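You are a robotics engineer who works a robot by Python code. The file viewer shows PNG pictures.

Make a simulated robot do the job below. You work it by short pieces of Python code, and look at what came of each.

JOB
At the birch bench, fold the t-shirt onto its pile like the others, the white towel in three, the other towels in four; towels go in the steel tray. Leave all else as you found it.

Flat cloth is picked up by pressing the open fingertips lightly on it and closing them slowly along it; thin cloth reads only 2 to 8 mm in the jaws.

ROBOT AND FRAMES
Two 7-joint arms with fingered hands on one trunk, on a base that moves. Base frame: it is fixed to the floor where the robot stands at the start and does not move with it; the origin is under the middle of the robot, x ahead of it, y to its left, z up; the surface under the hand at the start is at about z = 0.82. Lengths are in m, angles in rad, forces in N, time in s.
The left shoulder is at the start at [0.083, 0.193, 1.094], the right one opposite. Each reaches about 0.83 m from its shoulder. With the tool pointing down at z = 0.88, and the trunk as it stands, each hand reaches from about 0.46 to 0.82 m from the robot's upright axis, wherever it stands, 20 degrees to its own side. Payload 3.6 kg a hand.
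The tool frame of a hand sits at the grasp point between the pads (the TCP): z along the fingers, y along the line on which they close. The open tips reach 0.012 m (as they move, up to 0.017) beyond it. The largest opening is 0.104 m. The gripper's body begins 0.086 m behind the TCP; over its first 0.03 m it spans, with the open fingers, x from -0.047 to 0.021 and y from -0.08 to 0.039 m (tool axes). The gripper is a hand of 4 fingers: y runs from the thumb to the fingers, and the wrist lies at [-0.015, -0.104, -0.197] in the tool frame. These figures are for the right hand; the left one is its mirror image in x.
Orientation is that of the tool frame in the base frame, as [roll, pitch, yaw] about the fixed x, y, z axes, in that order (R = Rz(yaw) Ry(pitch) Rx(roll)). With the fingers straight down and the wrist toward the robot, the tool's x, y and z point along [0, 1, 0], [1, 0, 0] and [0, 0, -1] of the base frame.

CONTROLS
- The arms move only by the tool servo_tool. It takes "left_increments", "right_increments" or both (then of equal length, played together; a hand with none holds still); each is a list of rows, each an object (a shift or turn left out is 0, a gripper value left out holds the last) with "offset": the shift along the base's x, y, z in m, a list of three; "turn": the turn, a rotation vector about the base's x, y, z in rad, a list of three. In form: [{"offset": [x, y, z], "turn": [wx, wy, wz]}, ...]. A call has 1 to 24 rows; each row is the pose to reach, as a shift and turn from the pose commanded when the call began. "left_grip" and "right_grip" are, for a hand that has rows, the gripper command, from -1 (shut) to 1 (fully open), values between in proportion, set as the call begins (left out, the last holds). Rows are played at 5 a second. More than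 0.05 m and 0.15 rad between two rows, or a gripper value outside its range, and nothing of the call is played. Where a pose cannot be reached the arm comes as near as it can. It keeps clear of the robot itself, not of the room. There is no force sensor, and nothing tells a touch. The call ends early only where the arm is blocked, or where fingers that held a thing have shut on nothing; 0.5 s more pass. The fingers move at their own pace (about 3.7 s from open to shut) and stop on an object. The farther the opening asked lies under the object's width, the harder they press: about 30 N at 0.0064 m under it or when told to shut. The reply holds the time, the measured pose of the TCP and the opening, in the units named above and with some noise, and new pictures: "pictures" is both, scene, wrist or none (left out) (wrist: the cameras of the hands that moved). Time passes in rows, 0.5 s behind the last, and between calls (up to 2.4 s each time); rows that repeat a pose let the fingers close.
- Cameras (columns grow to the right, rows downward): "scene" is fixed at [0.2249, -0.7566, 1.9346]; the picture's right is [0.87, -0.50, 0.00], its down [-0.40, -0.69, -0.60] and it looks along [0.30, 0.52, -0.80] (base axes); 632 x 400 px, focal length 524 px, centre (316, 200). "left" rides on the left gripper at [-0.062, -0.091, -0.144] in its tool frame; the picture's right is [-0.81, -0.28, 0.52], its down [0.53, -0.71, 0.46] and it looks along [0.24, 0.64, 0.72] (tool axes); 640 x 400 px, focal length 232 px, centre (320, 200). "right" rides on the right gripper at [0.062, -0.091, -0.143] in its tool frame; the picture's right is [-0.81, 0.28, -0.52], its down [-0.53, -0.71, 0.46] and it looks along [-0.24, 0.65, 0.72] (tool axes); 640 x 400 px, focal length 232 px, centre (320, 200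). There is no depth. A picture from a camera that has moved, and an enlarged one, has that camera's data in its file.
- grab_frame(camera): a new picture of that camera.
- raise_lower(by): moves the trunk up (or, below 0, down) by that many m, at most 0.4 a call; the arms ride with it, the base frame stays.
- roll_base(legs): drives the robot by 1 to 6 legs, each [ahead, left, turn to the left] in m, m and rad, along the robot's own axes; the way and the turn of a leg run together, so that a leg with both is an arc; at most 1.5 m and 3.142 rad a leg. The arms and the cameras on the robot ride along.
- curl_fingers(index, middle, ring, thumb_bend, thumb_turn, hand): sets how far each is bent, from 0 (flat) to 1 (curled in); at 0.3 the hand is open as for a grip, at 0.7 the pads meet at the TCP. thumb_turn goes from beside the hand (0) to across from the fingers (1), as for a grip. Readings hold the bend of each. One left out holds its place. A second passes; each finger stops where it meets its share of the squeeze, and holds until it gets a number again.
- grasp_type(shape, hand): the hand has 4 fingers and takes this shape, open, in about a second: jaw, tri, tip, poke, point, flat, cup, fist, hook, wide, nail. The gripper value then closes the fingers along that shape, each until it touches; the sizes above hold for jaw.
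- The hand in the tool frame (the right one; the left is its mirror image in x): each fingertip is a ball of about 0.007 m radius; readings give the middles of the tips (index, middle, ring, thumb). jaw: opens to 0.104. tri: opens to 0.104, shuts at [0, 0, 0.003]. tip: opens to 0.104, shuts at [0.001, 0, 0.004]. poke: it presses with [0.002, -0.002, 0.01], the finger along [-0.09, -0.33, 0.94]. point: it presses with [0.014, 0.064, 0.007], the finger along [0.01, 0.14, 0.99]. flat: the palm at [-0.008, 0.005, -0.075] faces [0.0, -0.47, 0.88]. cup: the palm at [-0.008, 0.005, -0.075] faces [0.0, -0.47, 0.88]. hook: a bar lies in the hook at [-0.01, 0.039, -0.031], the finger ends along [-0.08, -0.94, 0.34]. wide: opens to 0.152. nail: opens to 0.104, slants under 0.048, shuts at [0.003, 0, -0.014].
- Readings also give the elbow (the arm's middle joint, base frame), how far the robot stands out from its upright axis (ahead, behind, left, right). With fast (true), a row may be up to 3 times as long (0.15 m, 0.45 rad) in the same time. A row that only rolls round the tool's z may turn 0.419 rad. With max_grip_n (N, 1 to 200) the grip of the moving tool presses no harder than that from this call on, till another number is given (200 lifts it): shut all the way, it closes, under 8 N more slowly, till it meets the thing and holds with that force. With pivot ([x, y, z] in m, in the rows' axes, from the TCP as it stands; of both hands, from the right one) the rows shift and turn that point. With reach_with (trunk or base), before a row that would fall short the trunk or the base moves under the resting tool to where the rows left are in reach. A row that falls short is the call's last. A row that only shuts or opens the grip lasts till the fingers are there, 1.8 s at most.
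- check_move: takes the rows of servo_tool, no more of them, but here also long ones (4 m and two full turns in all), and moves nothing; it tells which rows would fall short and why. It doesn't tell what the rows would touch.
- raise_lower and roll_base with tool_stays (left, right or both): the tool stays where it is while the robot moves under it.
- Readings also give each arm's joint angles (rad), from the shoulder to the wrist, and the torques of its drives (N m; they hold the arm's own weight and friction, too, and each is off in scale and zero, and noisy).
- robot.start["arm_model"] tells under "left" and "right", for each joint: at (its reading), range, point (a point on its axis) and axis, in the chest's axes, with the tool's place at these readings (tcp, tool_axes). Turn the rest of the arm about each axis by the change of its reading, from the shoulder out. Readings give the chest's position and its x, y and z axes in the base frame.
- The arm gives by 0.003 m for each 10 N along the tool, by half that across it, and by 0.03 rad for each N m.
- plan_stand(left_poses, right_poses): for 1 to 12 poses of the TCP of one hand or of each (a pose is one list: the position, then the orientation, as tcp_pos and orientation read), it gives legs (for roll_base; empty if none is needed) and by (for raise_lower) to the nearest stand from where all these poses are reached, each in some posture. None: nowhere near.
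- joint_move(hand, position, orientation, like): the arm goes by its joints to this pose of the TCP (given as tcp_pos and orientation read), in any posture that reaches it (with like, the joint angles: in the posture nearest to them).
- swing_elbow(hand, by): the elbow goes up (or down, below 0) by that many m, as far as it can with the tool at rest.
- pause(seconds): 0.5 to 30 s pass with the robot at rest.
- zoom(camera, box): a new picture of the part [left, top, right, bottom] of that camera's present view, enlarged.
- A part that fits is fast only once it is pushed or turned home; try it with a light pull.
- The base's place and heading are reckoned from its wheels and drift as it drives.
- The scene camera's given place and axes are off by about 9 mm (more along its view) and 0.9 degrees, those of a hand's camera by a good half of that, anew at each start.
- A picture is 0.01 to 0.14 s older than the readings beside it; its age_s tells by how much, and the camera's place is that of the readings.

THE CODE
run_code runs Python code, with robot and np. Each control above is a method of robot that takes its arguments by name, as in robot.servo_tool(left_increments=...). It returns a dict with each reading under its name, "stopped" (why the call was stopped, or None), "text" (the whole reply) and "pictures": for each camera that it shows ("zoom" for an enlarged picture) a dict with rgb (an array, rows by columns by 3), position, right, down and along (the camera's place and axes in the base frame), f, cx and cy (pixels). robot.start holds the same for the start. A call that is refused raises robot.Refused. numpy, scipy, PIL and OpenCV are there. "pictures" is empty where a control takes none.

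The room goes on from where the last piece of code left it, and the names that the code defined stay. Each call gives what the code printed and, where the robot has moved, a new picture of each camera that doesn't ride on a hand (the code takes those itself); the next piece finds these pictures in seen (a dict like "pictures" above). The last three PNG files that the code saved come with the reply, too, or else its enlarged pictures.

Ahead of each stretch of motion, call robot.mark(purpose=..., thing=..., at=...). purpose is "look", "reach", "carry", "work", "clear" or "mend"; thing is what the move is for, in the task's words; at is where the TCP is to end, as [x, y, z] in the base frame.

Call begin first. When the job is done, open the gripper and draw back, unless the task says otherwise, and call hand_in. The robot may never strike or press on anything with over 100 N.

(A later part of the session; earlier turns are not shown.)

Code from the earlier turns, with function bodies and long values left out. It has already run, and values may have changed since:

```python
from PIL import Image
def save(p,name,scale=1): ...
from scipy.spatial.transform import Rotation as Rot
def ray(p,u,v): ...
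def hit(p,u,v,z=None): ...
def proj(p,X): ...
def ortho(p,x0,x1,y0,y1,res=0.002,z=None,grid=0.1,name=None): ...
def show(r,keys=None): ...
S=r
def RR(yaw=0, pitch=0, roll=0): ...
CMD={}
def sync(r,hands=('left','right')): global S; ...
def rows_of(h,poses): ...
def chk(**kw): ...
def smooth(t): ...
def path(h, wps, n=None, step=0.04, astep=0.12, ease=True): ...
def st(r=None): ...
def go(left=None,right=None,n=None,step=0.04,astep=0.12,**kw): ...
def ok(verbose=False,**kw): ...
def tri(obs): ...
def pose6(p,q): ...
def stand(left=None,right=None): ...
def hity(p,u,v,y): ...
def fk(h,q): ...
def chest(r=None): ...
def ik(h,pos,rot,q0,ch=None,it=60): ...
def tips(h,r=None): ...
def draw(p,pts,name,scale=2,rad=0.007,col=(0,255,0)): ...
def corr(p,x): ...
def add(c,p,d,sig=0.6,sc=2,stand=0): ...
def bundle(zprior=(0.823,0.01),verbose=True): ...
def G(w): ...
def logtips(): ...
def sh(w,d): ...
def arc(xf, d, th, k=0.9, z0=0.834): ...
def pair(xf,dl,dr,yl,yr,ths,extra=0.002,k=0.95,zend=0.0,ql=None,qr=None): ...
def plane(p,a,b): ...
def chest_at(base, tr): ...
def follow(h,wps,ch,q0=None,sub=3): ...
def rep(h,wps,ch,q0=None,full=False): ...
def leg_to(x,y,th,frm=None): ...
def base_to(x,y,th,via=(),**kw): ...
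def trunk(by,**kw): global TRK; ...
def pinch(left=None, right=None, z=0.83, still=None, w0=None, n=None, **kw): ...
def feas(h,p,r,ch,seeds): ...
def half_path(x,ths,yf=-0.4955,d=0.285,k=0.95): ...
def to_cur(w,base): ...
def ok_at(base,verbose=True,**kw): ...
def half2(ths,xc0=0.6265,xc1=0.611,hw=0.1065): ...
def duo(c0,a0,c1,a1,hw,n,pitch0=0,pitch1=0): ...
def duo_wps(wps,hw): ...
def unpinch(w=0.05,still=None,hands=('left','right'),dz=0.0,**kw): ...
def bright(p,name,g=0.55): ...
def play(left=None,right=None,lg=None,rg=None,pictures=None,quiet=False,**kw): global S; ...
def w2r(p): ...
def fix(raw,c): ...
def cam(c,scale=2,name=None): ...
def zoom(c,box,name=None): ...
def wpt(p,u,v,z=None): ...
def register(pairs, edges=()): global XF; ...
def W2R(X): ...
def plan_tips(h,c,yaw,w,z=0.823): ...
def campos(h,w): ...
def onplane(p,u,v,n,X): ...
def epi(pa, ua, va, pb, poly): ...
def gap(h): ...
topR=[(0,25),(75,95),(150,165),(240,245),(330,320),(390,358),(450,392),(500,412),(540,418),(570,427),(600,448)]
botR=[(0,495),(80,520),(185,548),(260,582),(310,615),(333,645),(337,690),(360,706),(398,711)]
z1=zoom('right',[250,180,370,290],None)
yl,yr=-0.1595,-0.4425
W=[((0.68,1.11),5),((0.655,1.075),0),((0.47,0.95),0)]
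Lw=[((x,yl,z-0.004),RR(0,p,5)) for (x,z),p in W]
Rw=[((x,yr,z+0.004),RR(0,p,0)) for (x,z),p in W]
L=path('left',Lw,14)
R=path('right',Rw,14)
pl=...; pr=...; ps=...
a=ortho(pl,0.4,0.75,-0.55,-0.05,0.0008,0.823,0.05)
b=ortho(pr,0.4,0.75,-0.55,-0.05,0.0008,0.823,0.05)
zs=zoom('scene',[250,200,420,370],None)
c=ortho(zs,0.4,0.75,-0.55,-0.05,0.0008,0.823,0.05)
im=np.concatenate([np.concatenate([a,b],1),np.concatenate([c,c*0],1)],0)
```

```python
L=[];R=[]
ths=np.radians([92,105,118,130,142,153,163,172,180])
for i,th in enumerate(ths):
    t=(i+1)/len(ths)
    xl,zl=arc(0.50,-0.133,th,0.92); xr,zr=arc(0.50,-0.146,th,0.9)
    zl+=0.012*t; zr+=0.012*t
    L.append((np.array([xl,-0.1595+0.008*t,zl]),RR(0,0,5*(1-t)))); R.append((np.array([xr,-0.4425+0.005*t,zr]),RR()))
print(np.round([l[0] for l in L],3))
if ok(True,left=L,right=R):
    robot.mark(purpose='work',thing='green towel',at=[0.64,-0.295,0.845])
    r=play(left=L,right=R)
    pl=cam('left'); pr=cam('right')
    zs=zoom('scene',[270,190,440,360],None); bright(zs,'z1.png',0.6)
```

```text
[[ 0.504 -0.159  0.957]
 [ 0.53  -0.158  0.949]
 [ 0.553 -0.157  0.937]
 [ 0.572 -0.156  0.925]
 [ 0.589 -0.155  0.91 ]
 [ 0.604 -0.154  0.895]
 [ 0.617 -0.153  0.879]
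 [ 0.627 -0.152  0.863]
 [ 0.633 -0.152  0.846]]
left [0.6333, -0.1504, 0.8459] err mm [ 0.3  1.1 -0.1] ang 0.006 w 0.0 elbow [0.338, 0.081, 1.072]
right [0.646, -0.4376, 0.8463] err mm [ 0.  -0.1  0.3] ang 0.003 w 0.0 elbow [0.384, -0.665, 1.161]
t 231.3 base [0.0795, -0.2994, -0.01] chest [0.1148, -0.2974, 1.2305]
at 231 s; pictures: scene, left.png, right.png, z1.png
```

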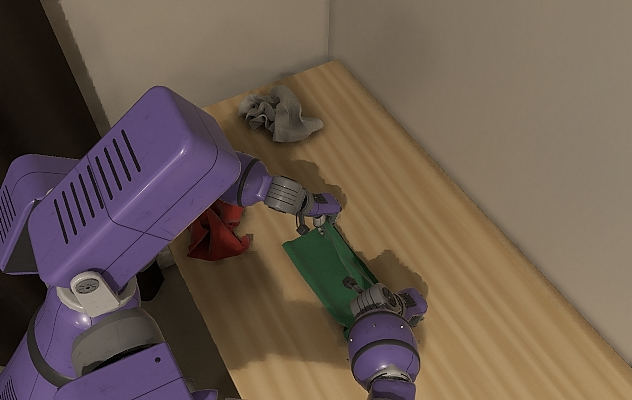

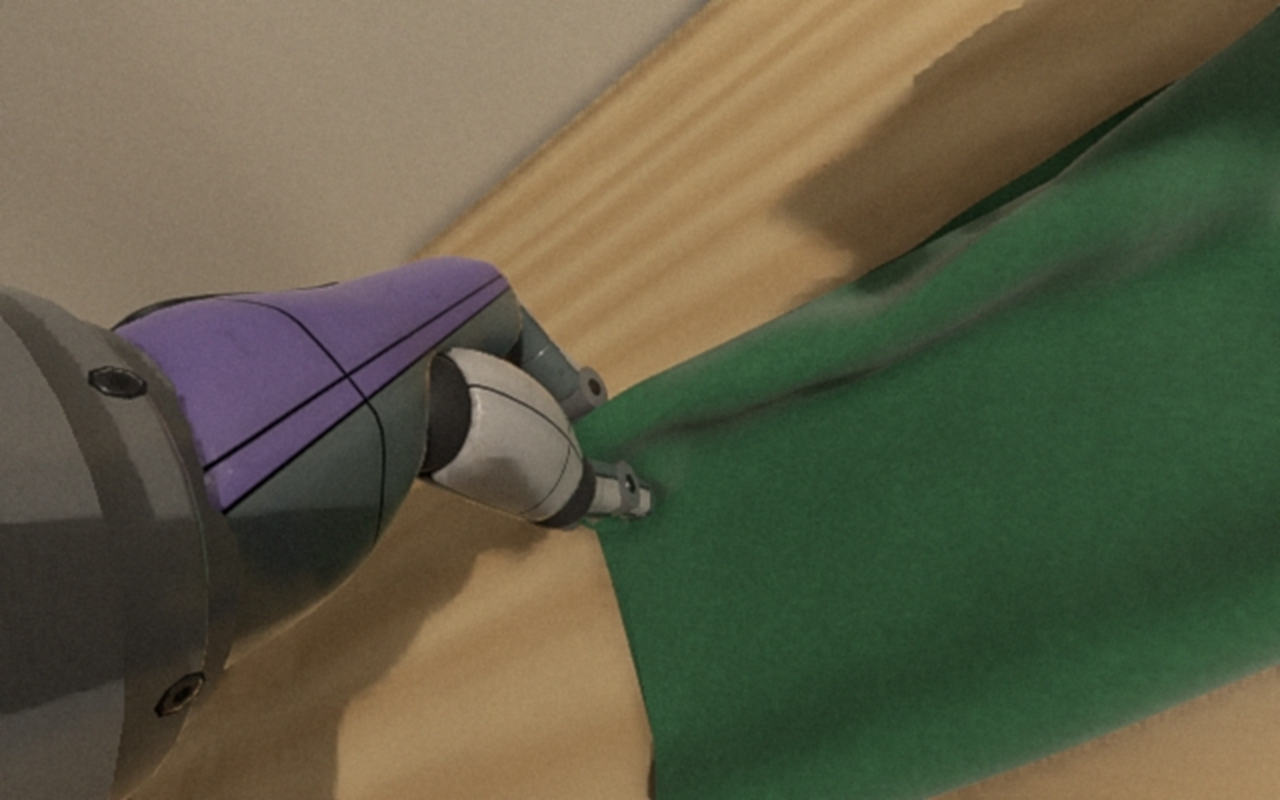

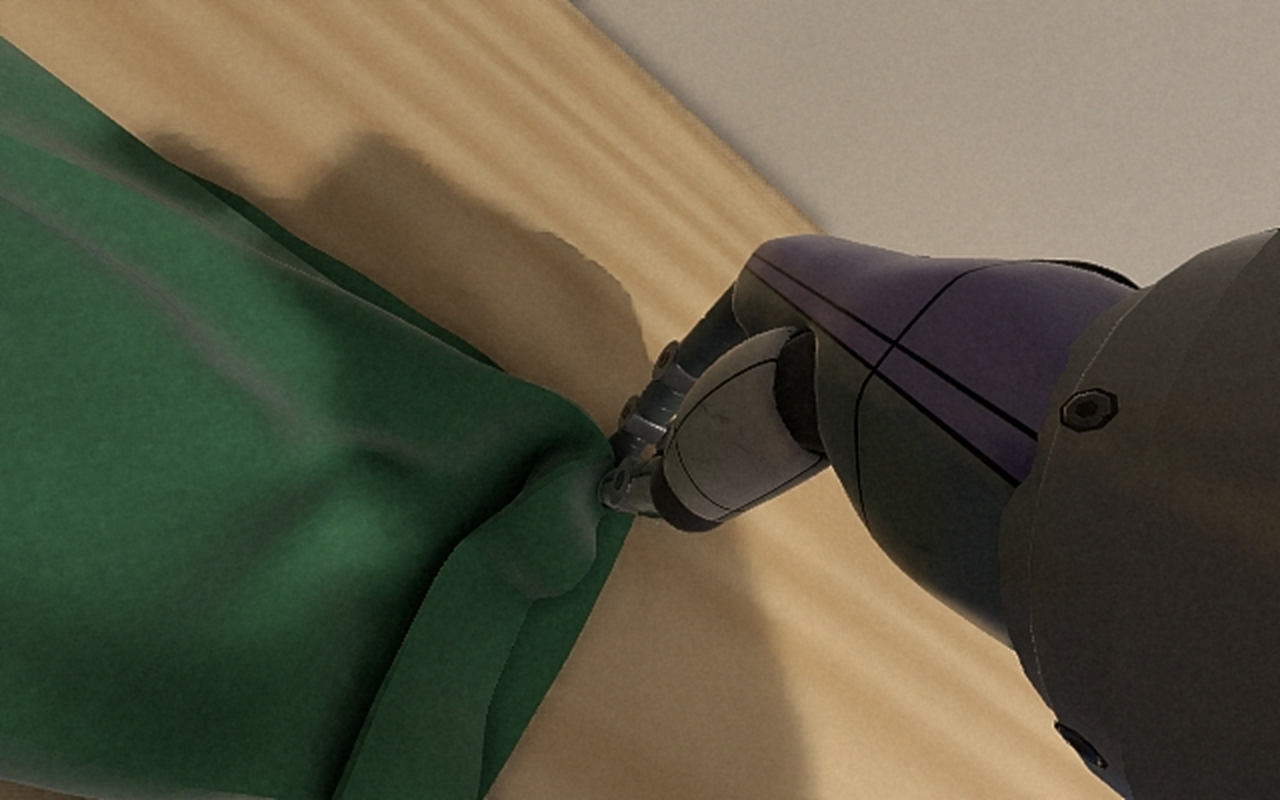

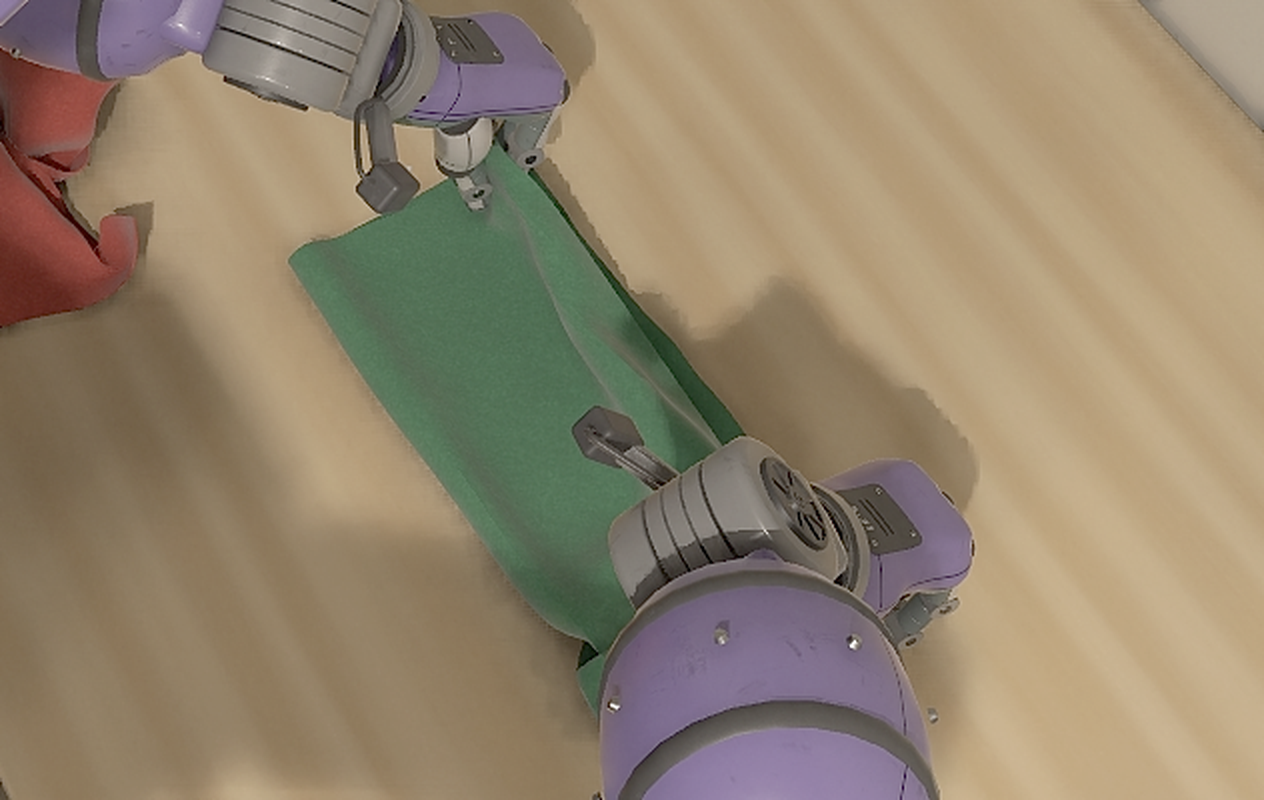

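```python
R=path('right',[((0.648,-0.447,0.848),RR(48))],7)
print(S['right_joint angles'])
if ok(True,right=R):
    r=play(right=R)
    print(S['right_joint angles'],gap('left'),gap('right'))
    pl=cam('left'); pr=cam('right')
    zs=zoom('scene',[270,190,440,360],None); bright(zs,'z1.png',0.6)
```

```text
[1.768, 0.672, -1.866, 1.656, -2.484, 0.935, -1.742]
right hand would fall short: row 7 (row 7: joint 7 at its end (1 is at the shoulder); short by 0.001 m and 0.122 rad; another posture of the arm reaches the last pose; with reach_with the robot looks for a place from which the rows are in reach)
at 231 s; pictures: scene
```

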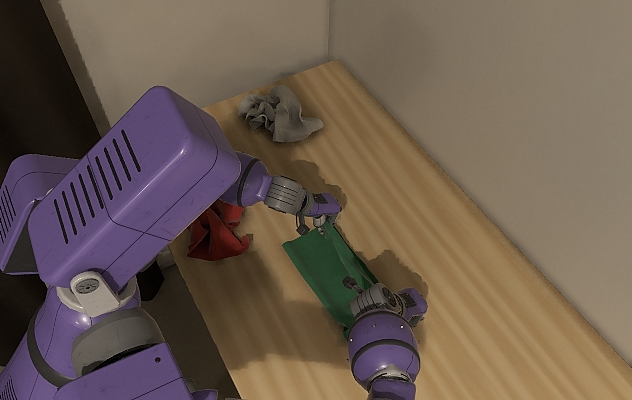

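```python
R=path('right',[((0.648,-0.448,0.848),RR(37))],6)
if ok(True,right=R):
    r=play(right=R)
    print(S['right_joint angles'],gap('left'),gap('right'))
    pl=cam('left'); pr=cam('right')
    zs=zoom('scene',[270,190,440,360],None); bright(zs,'z1.png',0.6)
```

```text
left [0.6335, -0.1506, 0.8462] err mm [0.5 0.9 0.2] ang 0.005 w 0.0 elbow [0.339, 0.081, 1.071]
right [0.6481, -0.4477, 0.848] err mm [0.1 0.3 0. ] ang 0.003 w 0.0 elbow [0.384, -0.675, 1.202]
t 233.1 base [0.0796, -0.2994, -0.01] chest [0.1153, -0.2972, 1.2295]
[1.96, 0.7, -2.142, 1.513, -1.81, 0.361, -2.775] [0.0143 0.0135 0.0105 0.0077] [0.0159 0.0188 0.015  0.0125]
at 233 s; pictures: scene, left.png, right.png, z1.png
```

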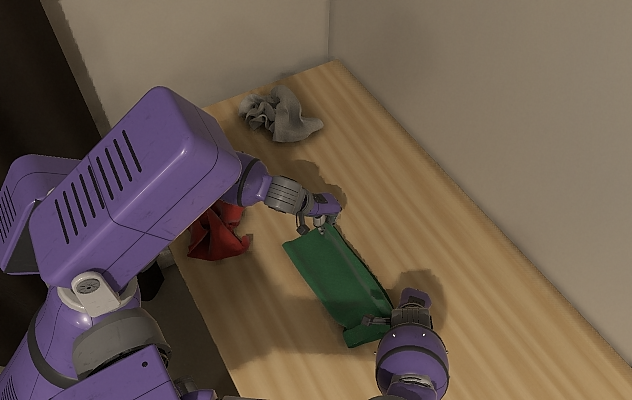

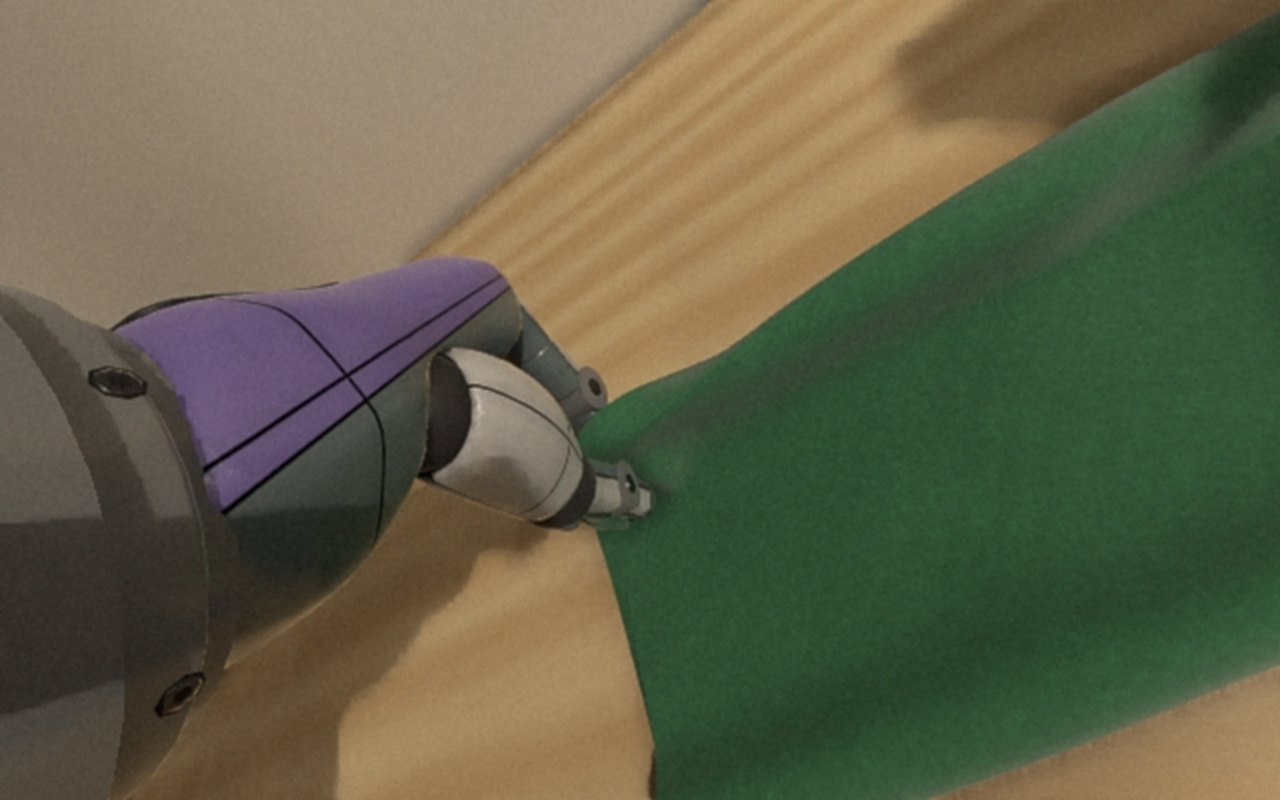

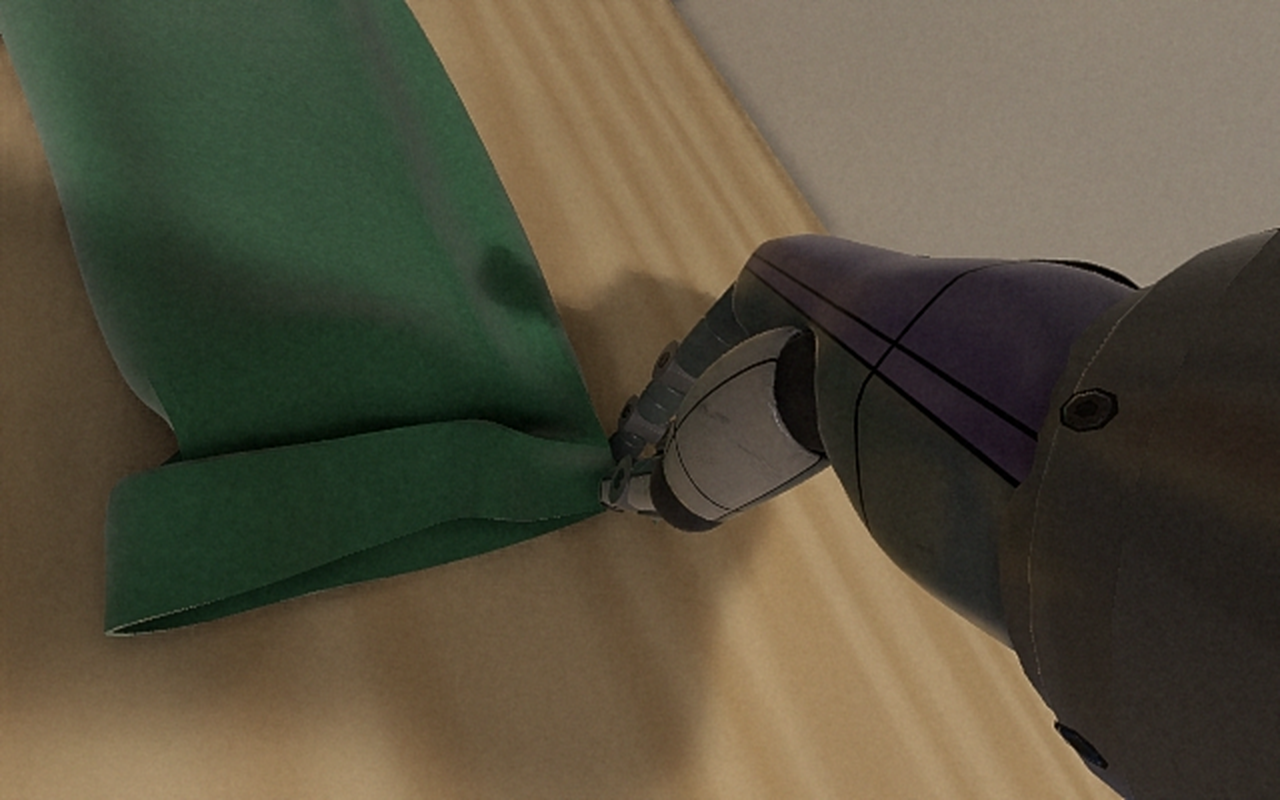

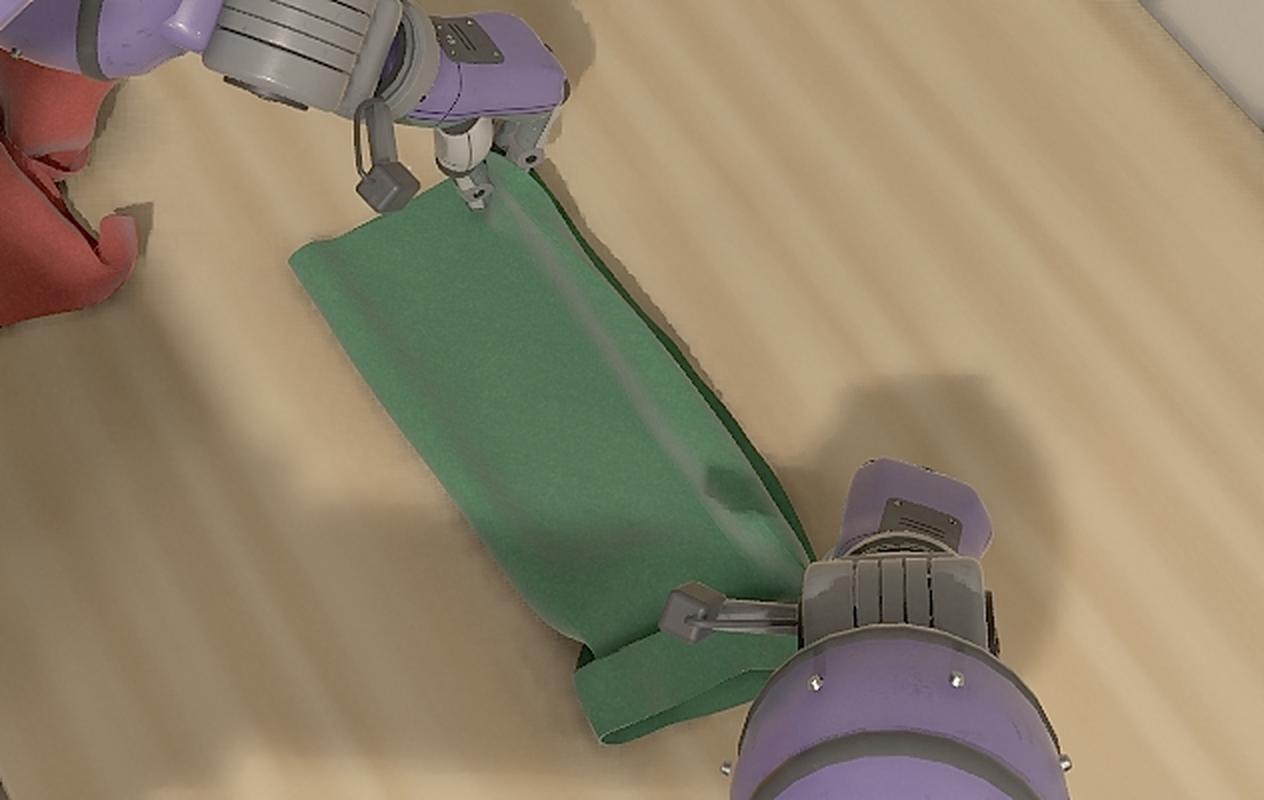

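```python
pL,qL=CMD['left'];pR,qR=CMD['right']
sL=[0.003,0.006,0.014,0.026,0.04,0.054,0.066,0.072,0.074]; zL=[0.843,0.841,0.841,0.841,0.841,0.841,0.845,0.87,0.90]
L=[(np.array([pL[0]+s,pL[1]+0.15*s,z]),qL) for s,z in zip(sL,zL)]
sR=[0,0,0.002,0.008,0.016,0.026,0.036,0.042,0.044]; zR=[0.845,0.843,0.842,0.842,0.842,0.843,0.85,0.875,0.905]
R=[(np.array([pR[0]+0.6*s,pR[1]-0.8*s,z]),qR) for s,z in zip(sR,zR)]
if ok(True,left=L,right=R):
    robot.mark(purpose='clear',thing='green towel',at=[0.69,-0.31,0.90])
    r=play(left=L,right=R,lg=G(0.045),rg=G(0.045))
    pl=cam('left'); pr=cam('right')
    zs=zoom('scene',[270,190,440,360],None); bright(zs,'z1.png',0.6)
```

```text
right hand would fall short: row 7, 8, 9 (row 7: joint 7 at its end (1 is at the shoulder); short by 0.011 m and 0.0 rad; another posture of the arm reaches the last pose; with reach_with the robot looks for a place from which the rows are in reach)
at 233 s; pictures: scene
```

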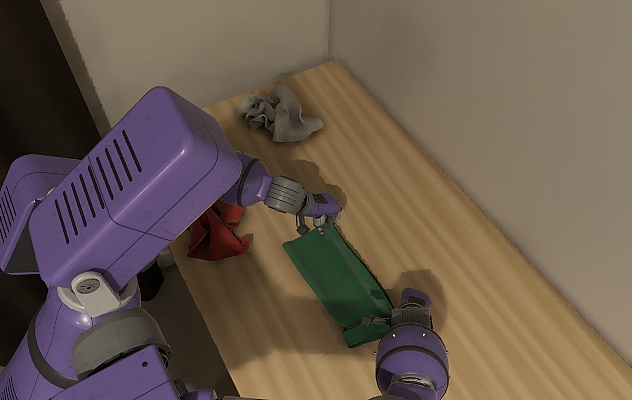

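```python
R=[(np.array([pR[0]+0.6*s,pR[1]-0.8*s,z]),RR(37-s/0.044*14)) for s,z in zip(sR,zR)]
if ok(True,left=L,right=R):
    robot.mark(purpose='clear',thing='green towel',at=[0.69,-0.31,0.90])
    r=play(left=L,right=R,lg=G(0.045),rg=G(0.045))
    pl=cam('left'); pr=cam('right')
    zs=zoom('scene',[270,190,440,360],None); bright(zs,'z1.png',0.6)
    print(S['right_joint angles'])
```

```text
left [0.707, -0.14, 0.9001] err mm [0.  0.4 0.1] ang 0.005 w 0.0437 elbow [0.376, 0.056, 1.102]
right [0.6738, -0.4838, 0.9041] err mm [-0.6 -0.6 -0.9] ang 0.002 w 0.0437 elbow [0.372, -0.69, 1.228]
t 235.3 base [0.0795, -0.2994, -0.01] chest [0.1152, -0.2973, 1.2298]
[2.059, 0.764, -2.098, 1.546, -1.892, 0.524, -2.513]
at 235 s; pictures: scene, left.png, right.png, z1.png
```

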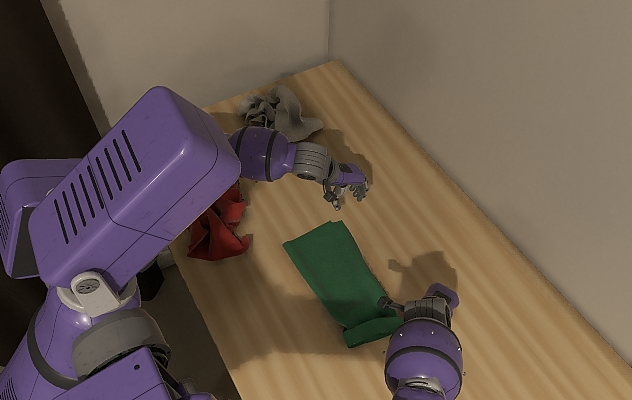

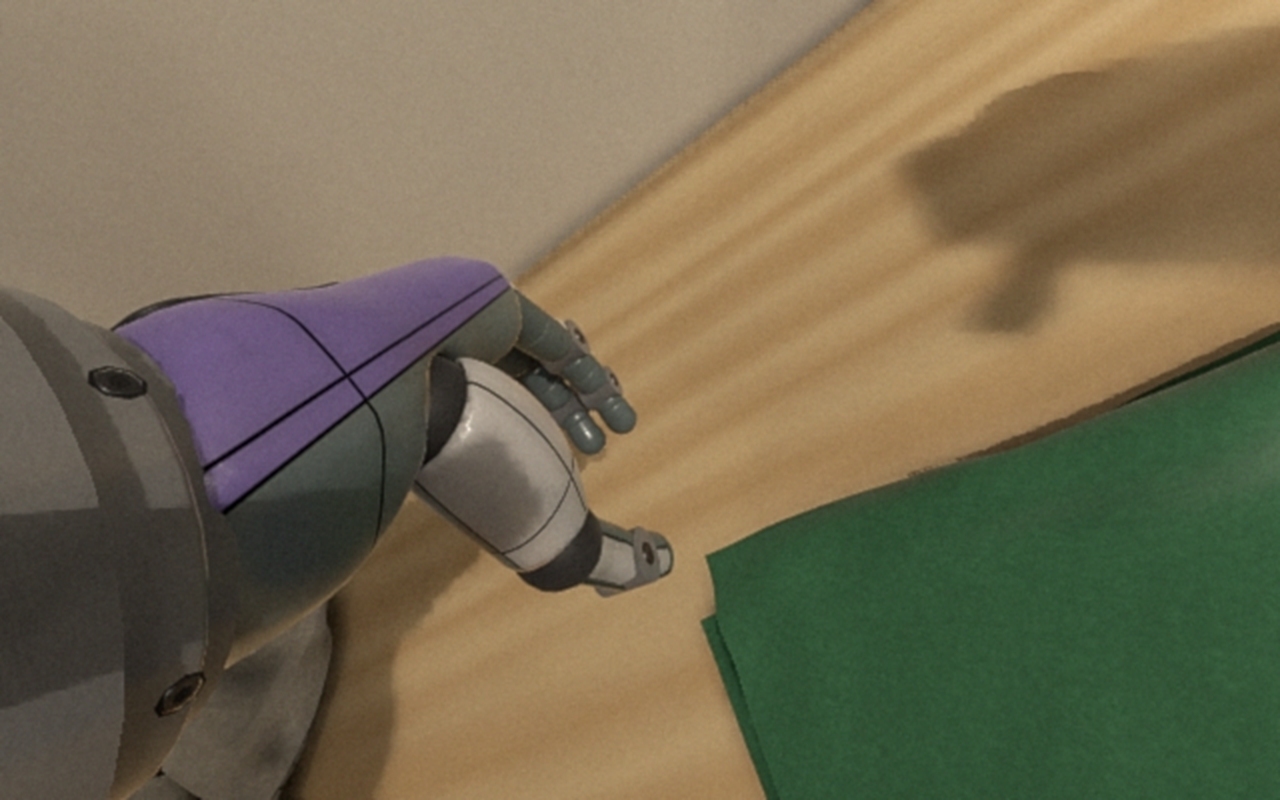

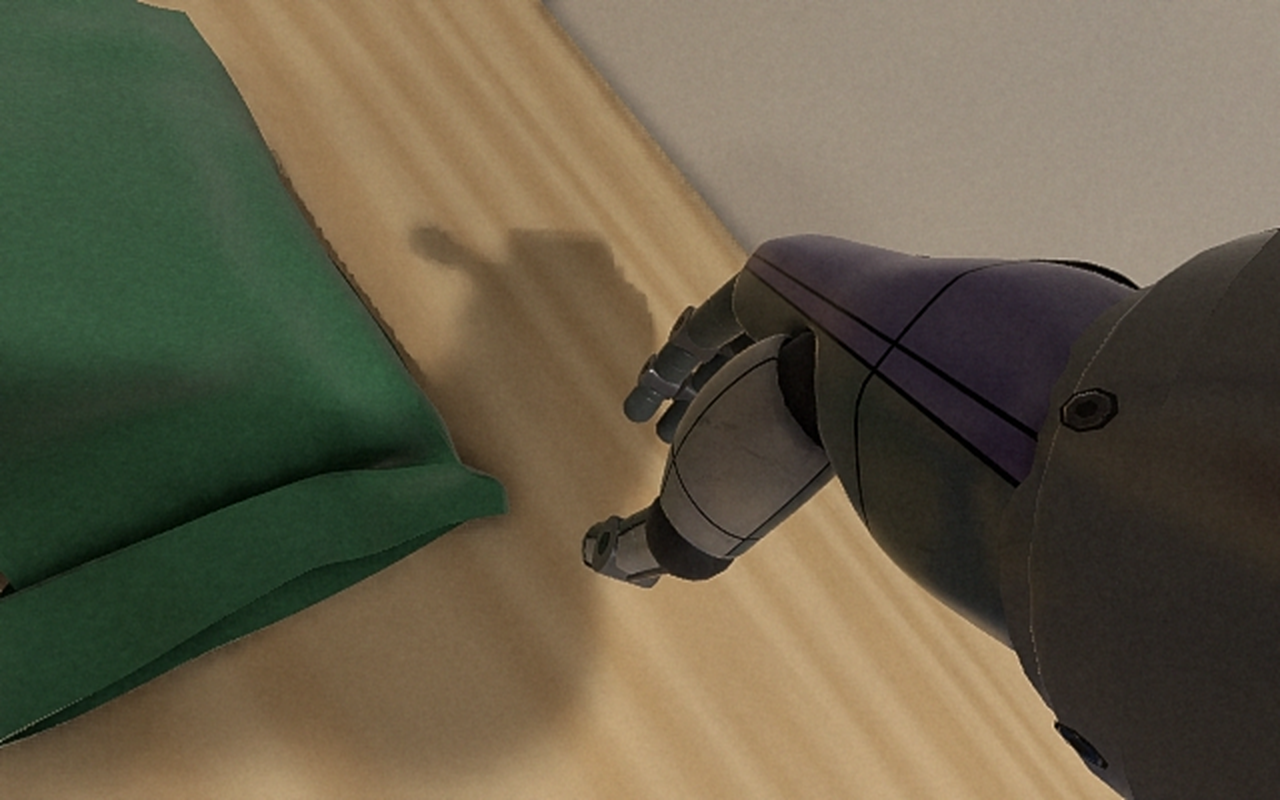

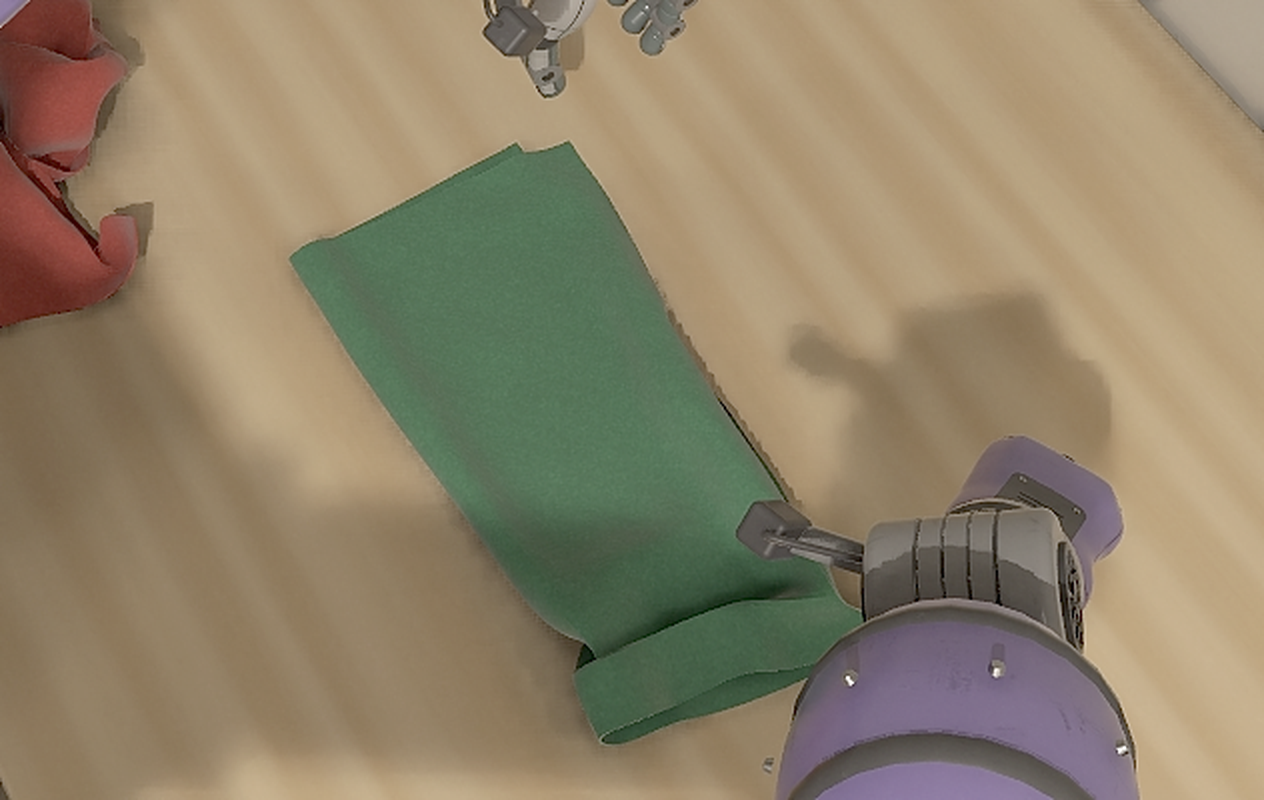

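```python
def otrio(x0,x1,y0,y1,z=0.826,res=0.0008,pics=None,name='o.png',g=0.7):
    ims=[ortho(p,x0,x1,y0,y1,res,z,0.05) for p in pics]
    if len(ims)%2: ims.append(ims[0]*0)
    im=np.concatenate([np.concatenate(ims[i:i+2],1) for i in range(0,len(ims),2)],0)
    Image.fromarray((255*(im/255.)**g).astype(np.uint8)).save(name)
otrio(0.42,0.75,-0.55,-0.05,pics=[pl,pr,zs])
```

```text
at 235 s; pictures: o.png
```

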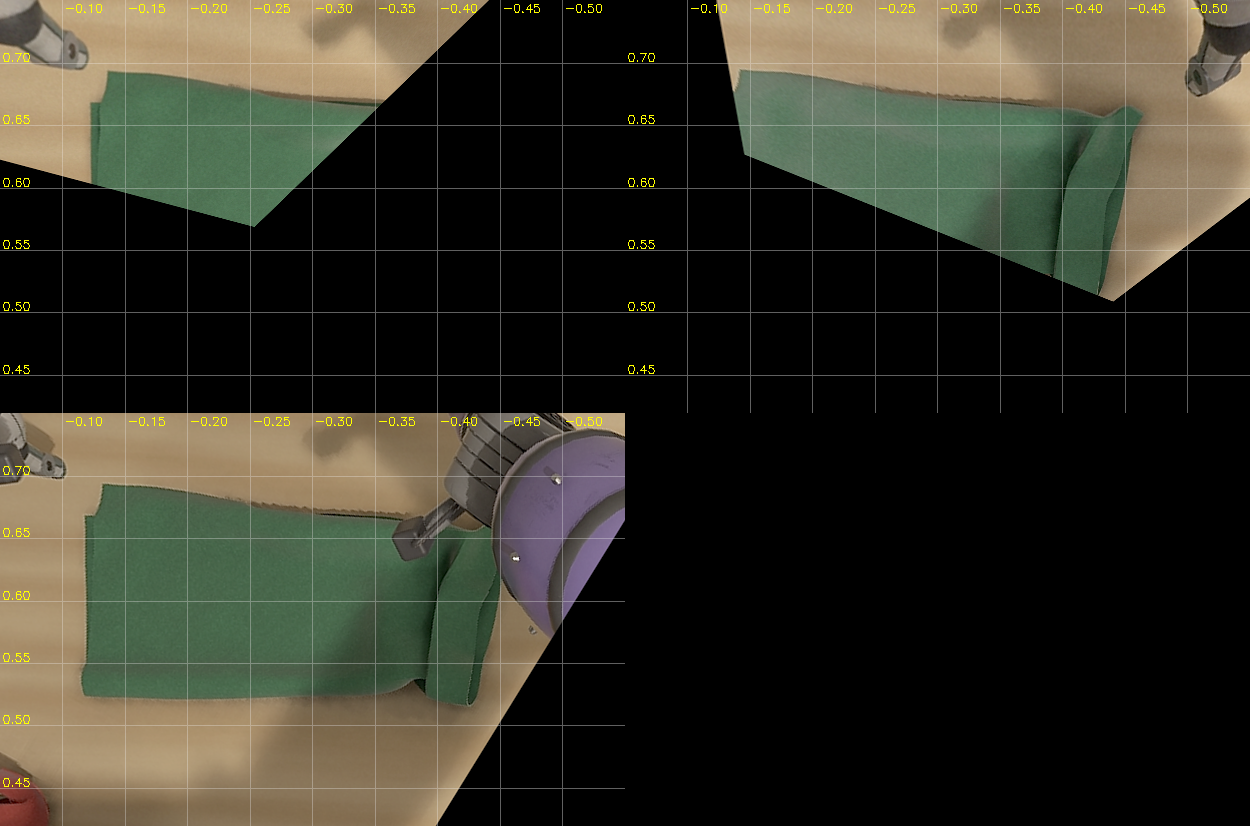

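```python
def world_fk(h,q,ch=None):
    c,C=ch or chest(); p,Rm,pts,axs=fk(h,q); return c+C@p, Rot.from_matrix(C@Rm), c+pts@C.T
q0=np.array(S['right_joint angles'])
tgt=(np.array([0.545,-0.46,0.93]),RR(75))
qn,e,el=ik('right',*tgt,[1.42,0.55,-1.33,1.5,1.5,-1.0,-0.8]); print(np.round(qn,2),e,el)
for t in np.linspace(0,1,11):
    p,Rr,pts=world_fk('right',q0*(1-t)+qn*t)
    cams=p+Rr.apply([0.062,-0.091,-0.143])
    print(round(t,1),np.round(p,3),np.round(Rr.apply([0,0,1]),2),np.round(Rr.apply([0,1,0]),2),'cam',np.round(cams,2),'el',np.round(pts[3],2))
```

```text
[ 1.45  0.99 -1.18  1.8   1.67 -1.04 -0.67] 6.132284667371038e-05 [ 0.30124809 -0.73864218  1.13497141]
0.0 [ 0.674 -0.484  0.904] [-0.  0. -1.] [ 0.92  0.39 -0.  ] cam [ 0.57 -0.46  1.05] el [ 0.37 -0.69  1.23]
0.1 [ 0.658 -0.405  0.934] [-0.11  0.51 -0.85] [ 0.99  0.14 -0.05] cam [ 0.58 -0.44  1.09] el [ 0.37 -0.69  1.22]
0.2 [ 0.666 -0.357  0.991] [-0.06  0.88 -0.47] [ 0.96 -0.07 -0.25] cam [ 0.6  -0.45  1.13] el [ 0.36 -0.7   1.2 ]
0.3 [ 0.694 -0.35   1.05 ] [ 0.16  0.99 -0.03] [ 0.83 -0.15 -0.54] cam [ 0.63 -0.48  1.16] el [ 0.36 -0.7   1.19]
0.4 [ 0.729 -0.379  1.086] [0.47 0.83 0.31] [ 0.6  -0.05 -0.8 ] cam [ 0.65 -0.53  1.15] el [ 0.35 -0.71  1.18]
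0.5 [ 0.757 -0.429  1.088] [0.78 0.49 0.4 ] [ 0.36  0.19 -0.91] cam [ 0.65 -0.57  1.12] el [ 0.34 -0.71  1.17]
0.6 [ 0.764 -0.478  1.057] [0.97 0.1  0.23] [ 0.16  0.49 -0.86] cam [ 0.62 -0.59  1.07] el [ 0.34 -0.72  1.16]
0.7 [ 0.743 -0.509  1.005] [ 0.97 -0.19 -0.13] [ 0.06  0.75 -0.66] cam [ 0.59 -0.59  1.04] el [ 0.33 -0.72  1.15]
0.8 [ 0.694 -0.514  0.954] [ 0.78 -0.29 -0.56] [ 0.06  0.92 -0.39] cam [ 0.54 -0.57  1.02] el [ 0.32 -0.73  1.15]
0.9 [ 0.624 -0.493  0.925] [ 0.43 -0.21 -0.88] [ 0.15  0.98 -0.16] cam [ 0.49 -0.55  1.04] el [ 0.31 -0.73  1.14]
1.0 [ 0.545 -0.46   0.93 ] [ 0.  0. -1.] [0.26 0.97 0.  ] cam [ 0.46 -0.53  1.07] el [ 0.3  -0.74  1.13]
at 235 s; pictures: none, as the robot has not moved
```

```python
robot.mark(purpose='mend',thing='green towel',at=[0.545,-0.45,0.834])
def jmove(h,p,q,like=None):
    kw=dict(hand=h,position=[float(x) for x in p],orientation=[float(x) for x in q.as_euler('xyz')])
    if like is not None: kw['like']=[float(x) for x in like]
    t0=S['time_s']; r=robot.joint_move(**kw)
    if r['stopped']: print('STOPPED',r['stopped'])
    sync(r,(h,)); st(r); print(r[h+'_joint angles'],'took',r['time_s']-t0); return r
try:
    r=jmove('right',*tgt,like=qn)
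except robot.Refused as e: print('refused',e)
```

```text
left [0.7072, -0.1398, 0.9003] err mm [0.2 0.6 0.3] ang 0.005 w 0.0437 elbow [0.376, 0.056, 1.102]
right [0.545, -0.4602, 0.9296] err mm [0. 0. 0.] ang 0.000 w 0.0437 elbow [0.3, -0.738, 1.131]
t 240.0 base [0.0796, -0.2994, -0.01] chest [0.1153, -0.2973, 1.2296]
[1.428, 0.991, -1.157, 1.799, 1.669, -1.049, -0.681] took 4.699999999999989
at 240 s; pictures: scene
```

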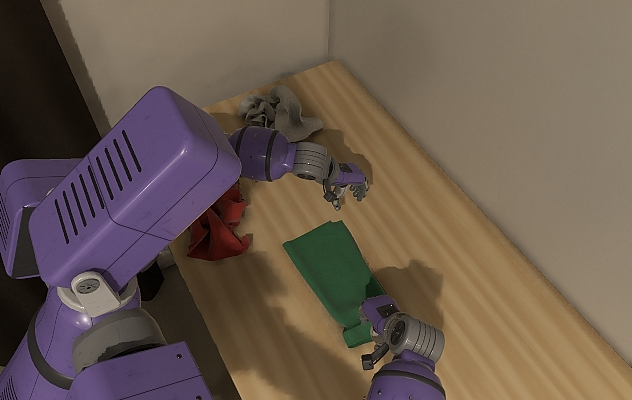

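```python
YM=-0.291
Lw=[((0.62,-0.22,0.905),RR(-50)),((0.543,YM,0.87),RR(-90)),((0.543,YM,0.832),RR(-90))]
Rw=[((0.541,-0.449,0.87),RR(82)),((0.541,-0.449,0.835),RR(82))]
n=16
L=path('left',Lw,n); R=[CMD['right']]*8+path('right',Rw,n-8)
st_=[(np.array([0.541,-0.449-d,z]),RR(82)) for d,z in[(0.0,0.834),(0.008,0.834),(0.016,0.834),(0.024,0.834),(0.027,0.836),(0.028,0.86),(0.02,0.89)]]
print(ok(True,left=L,right=R), ok(True,left=[L[-1]]*8,right=path('right',[((0.6,-0.4,0.9),RR(90)),((0.645,YM,0.87),RR(90)),((0.645,YM,0.832),RR(90))],8)) if False else '')
print(rep('left',Lw,chest(),full=True))
if ok(True,left=L+[L[-1]]*7,right=R+st_):
    r=play(left=L+[L[-1]]*7,right=R+st_)
    pl=cam('left'); pr=cam('right')
    zs=zoom('scene',[270,190,440,360],None); bright(zs,'z1.png',0.6)
```

```text
True 
    [ 0.62 -0.22  0.9 ] 0.000 [ 1.49  0.73 -1.28  1.67  1.19 -0.92  0.04] [0.36 0.08 1.11]
    [ 0.54 -0.29  0.87] 0.000 [ 1.47  0.59 -1.36  1.62  1.55 -0.99 -0.69] [0.38 0.04 1.09]
    [ 0.54 -0.29  0.83] 0.000 [ 1.41  0.56 -1.37  1.54  1.54 -0.94 -0.76] [0.38 0.03 1.08]
ok ok ok
left [0.5436, -0.291, 0.8335] err mm [0.6 0.  1.5] ang 0.003 w 0.0442 elbow [0.375, 0.034, 1.073]
right [0.5405, -0.4691, 0.8904] err mm [-0.5 -0.1  0.4] ang 0.006 w 0.0455 elbow [0.299, -0.731, 1.112]
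t 245.1 base [0.0796, -0.2994, -0.01] chest [0.1151, -0.2972, 1.2294]
at 245 s; pictures: scene, left.png, right.png, z1.png
```

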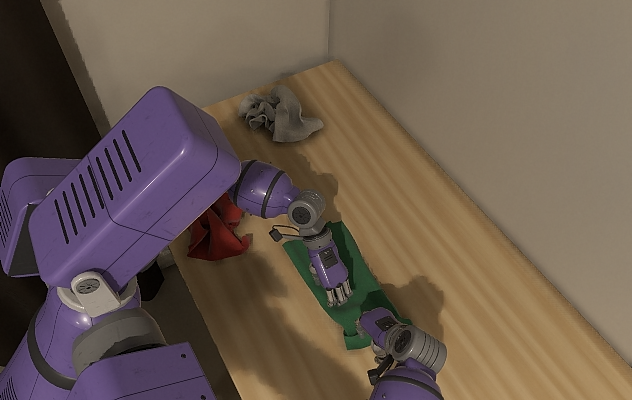

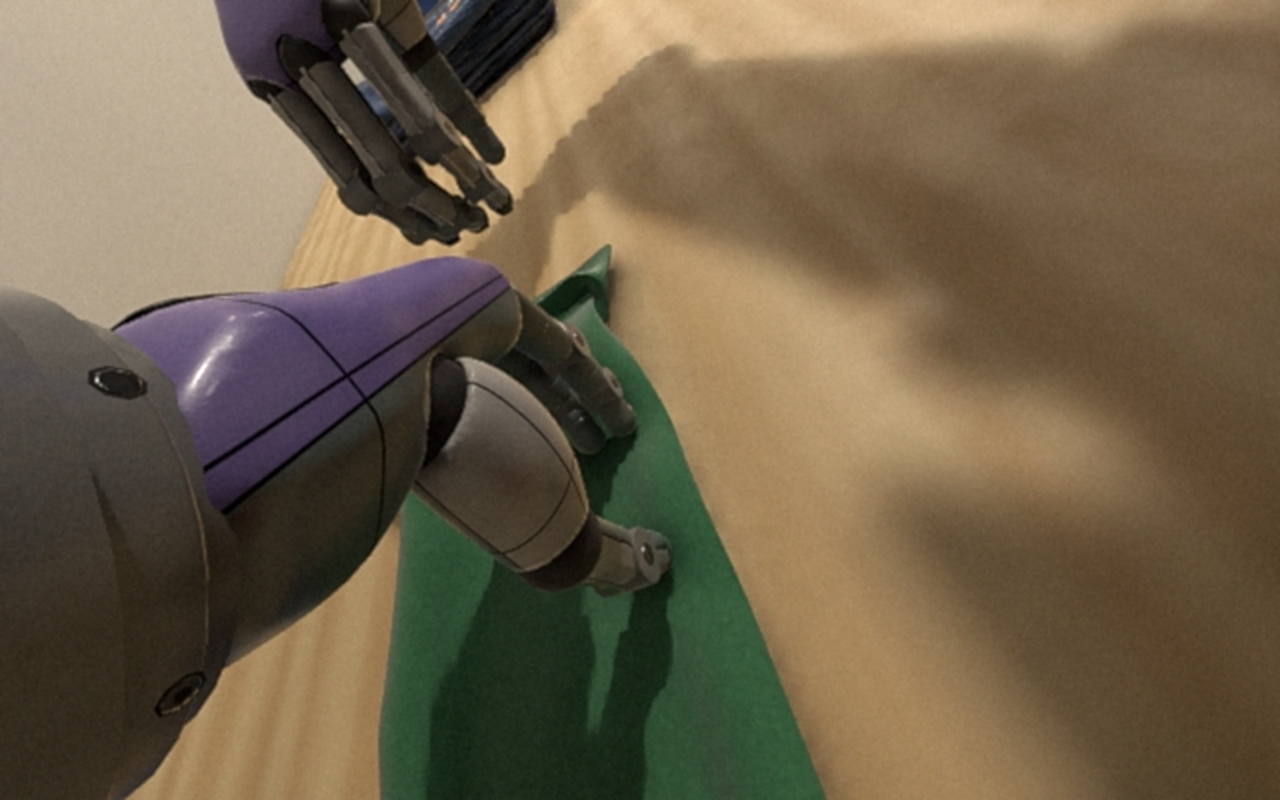

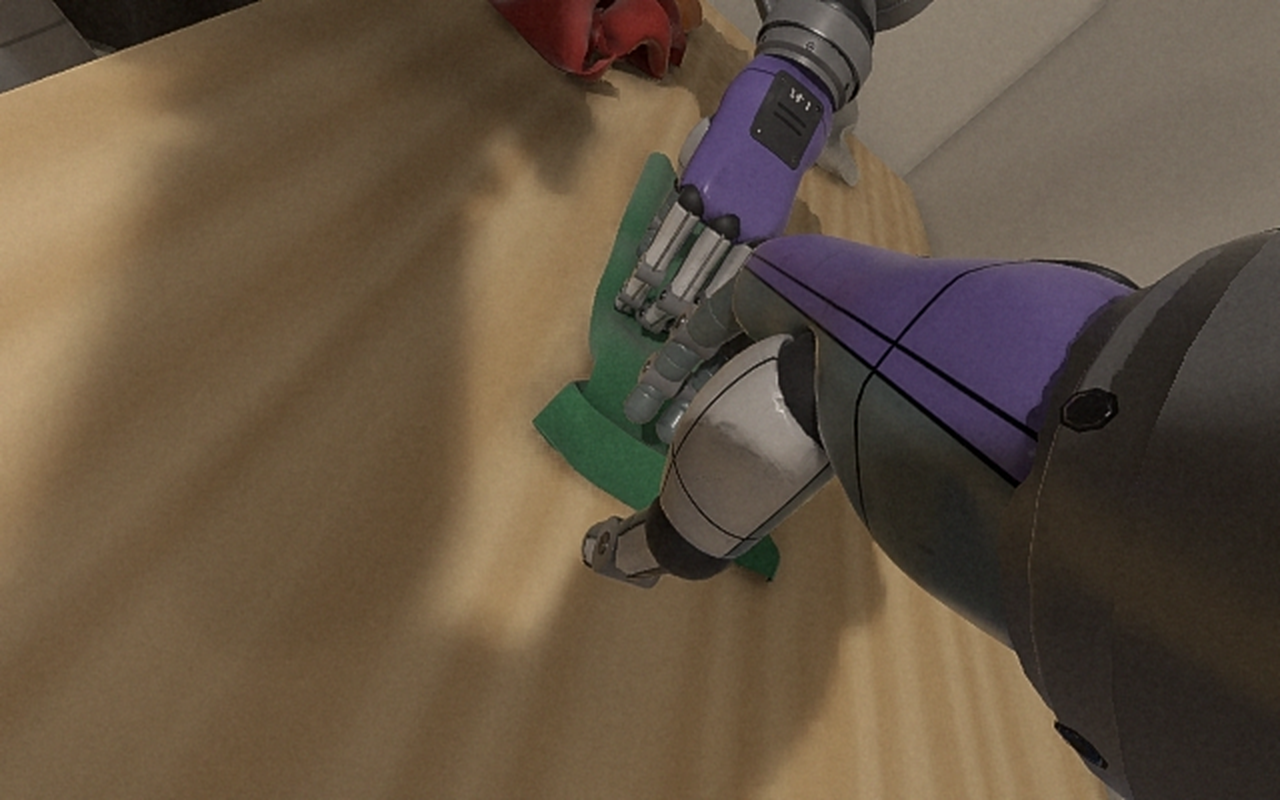

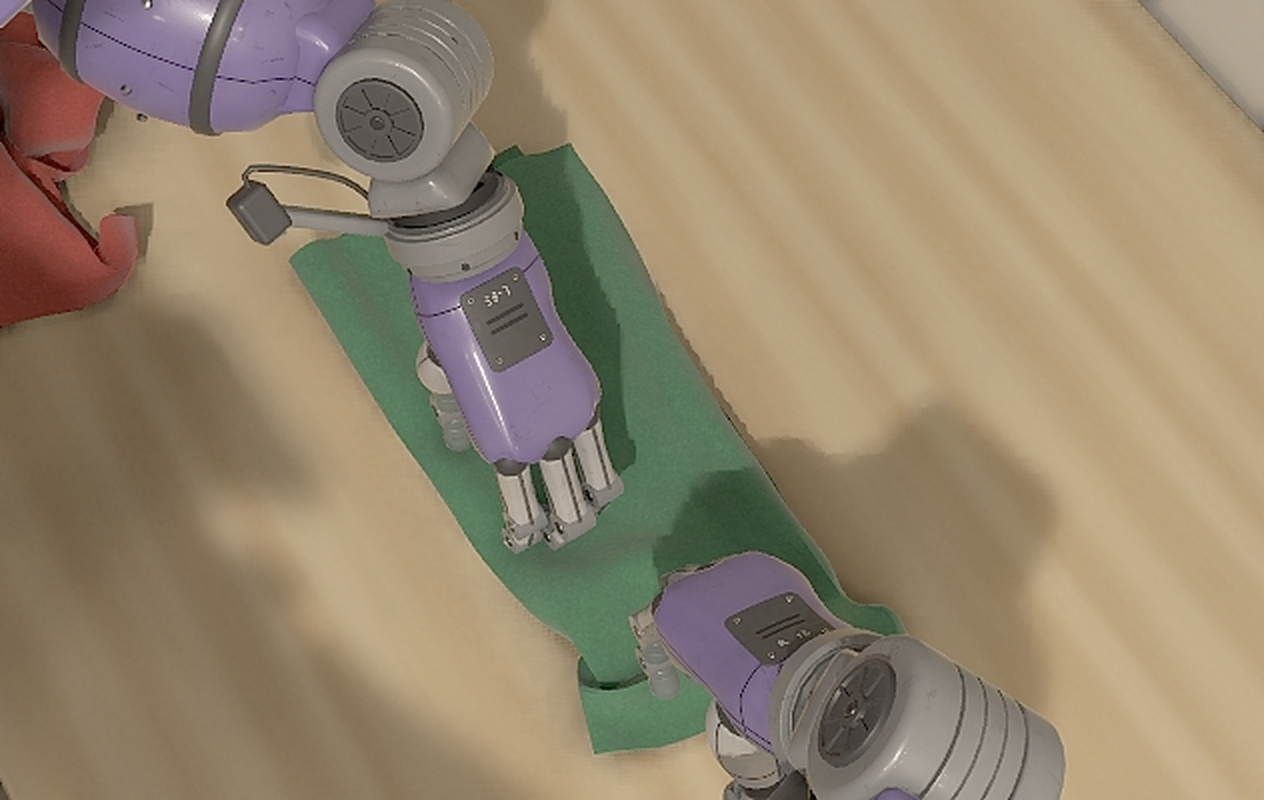

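```python
z1=zoom('right',[245,150,365,270],None); bright(z1,'z1.png',0.6)
z2=zoom('left',[250,105,340,185],None); bright(z2,'z2.png',0.6)
z3=zoom('scene',[330,305,400,360],None); bright(z3,'z3.png',0.6)
```

```text
at 245 s; pictures: z1.png, z2.png, z3.png
```

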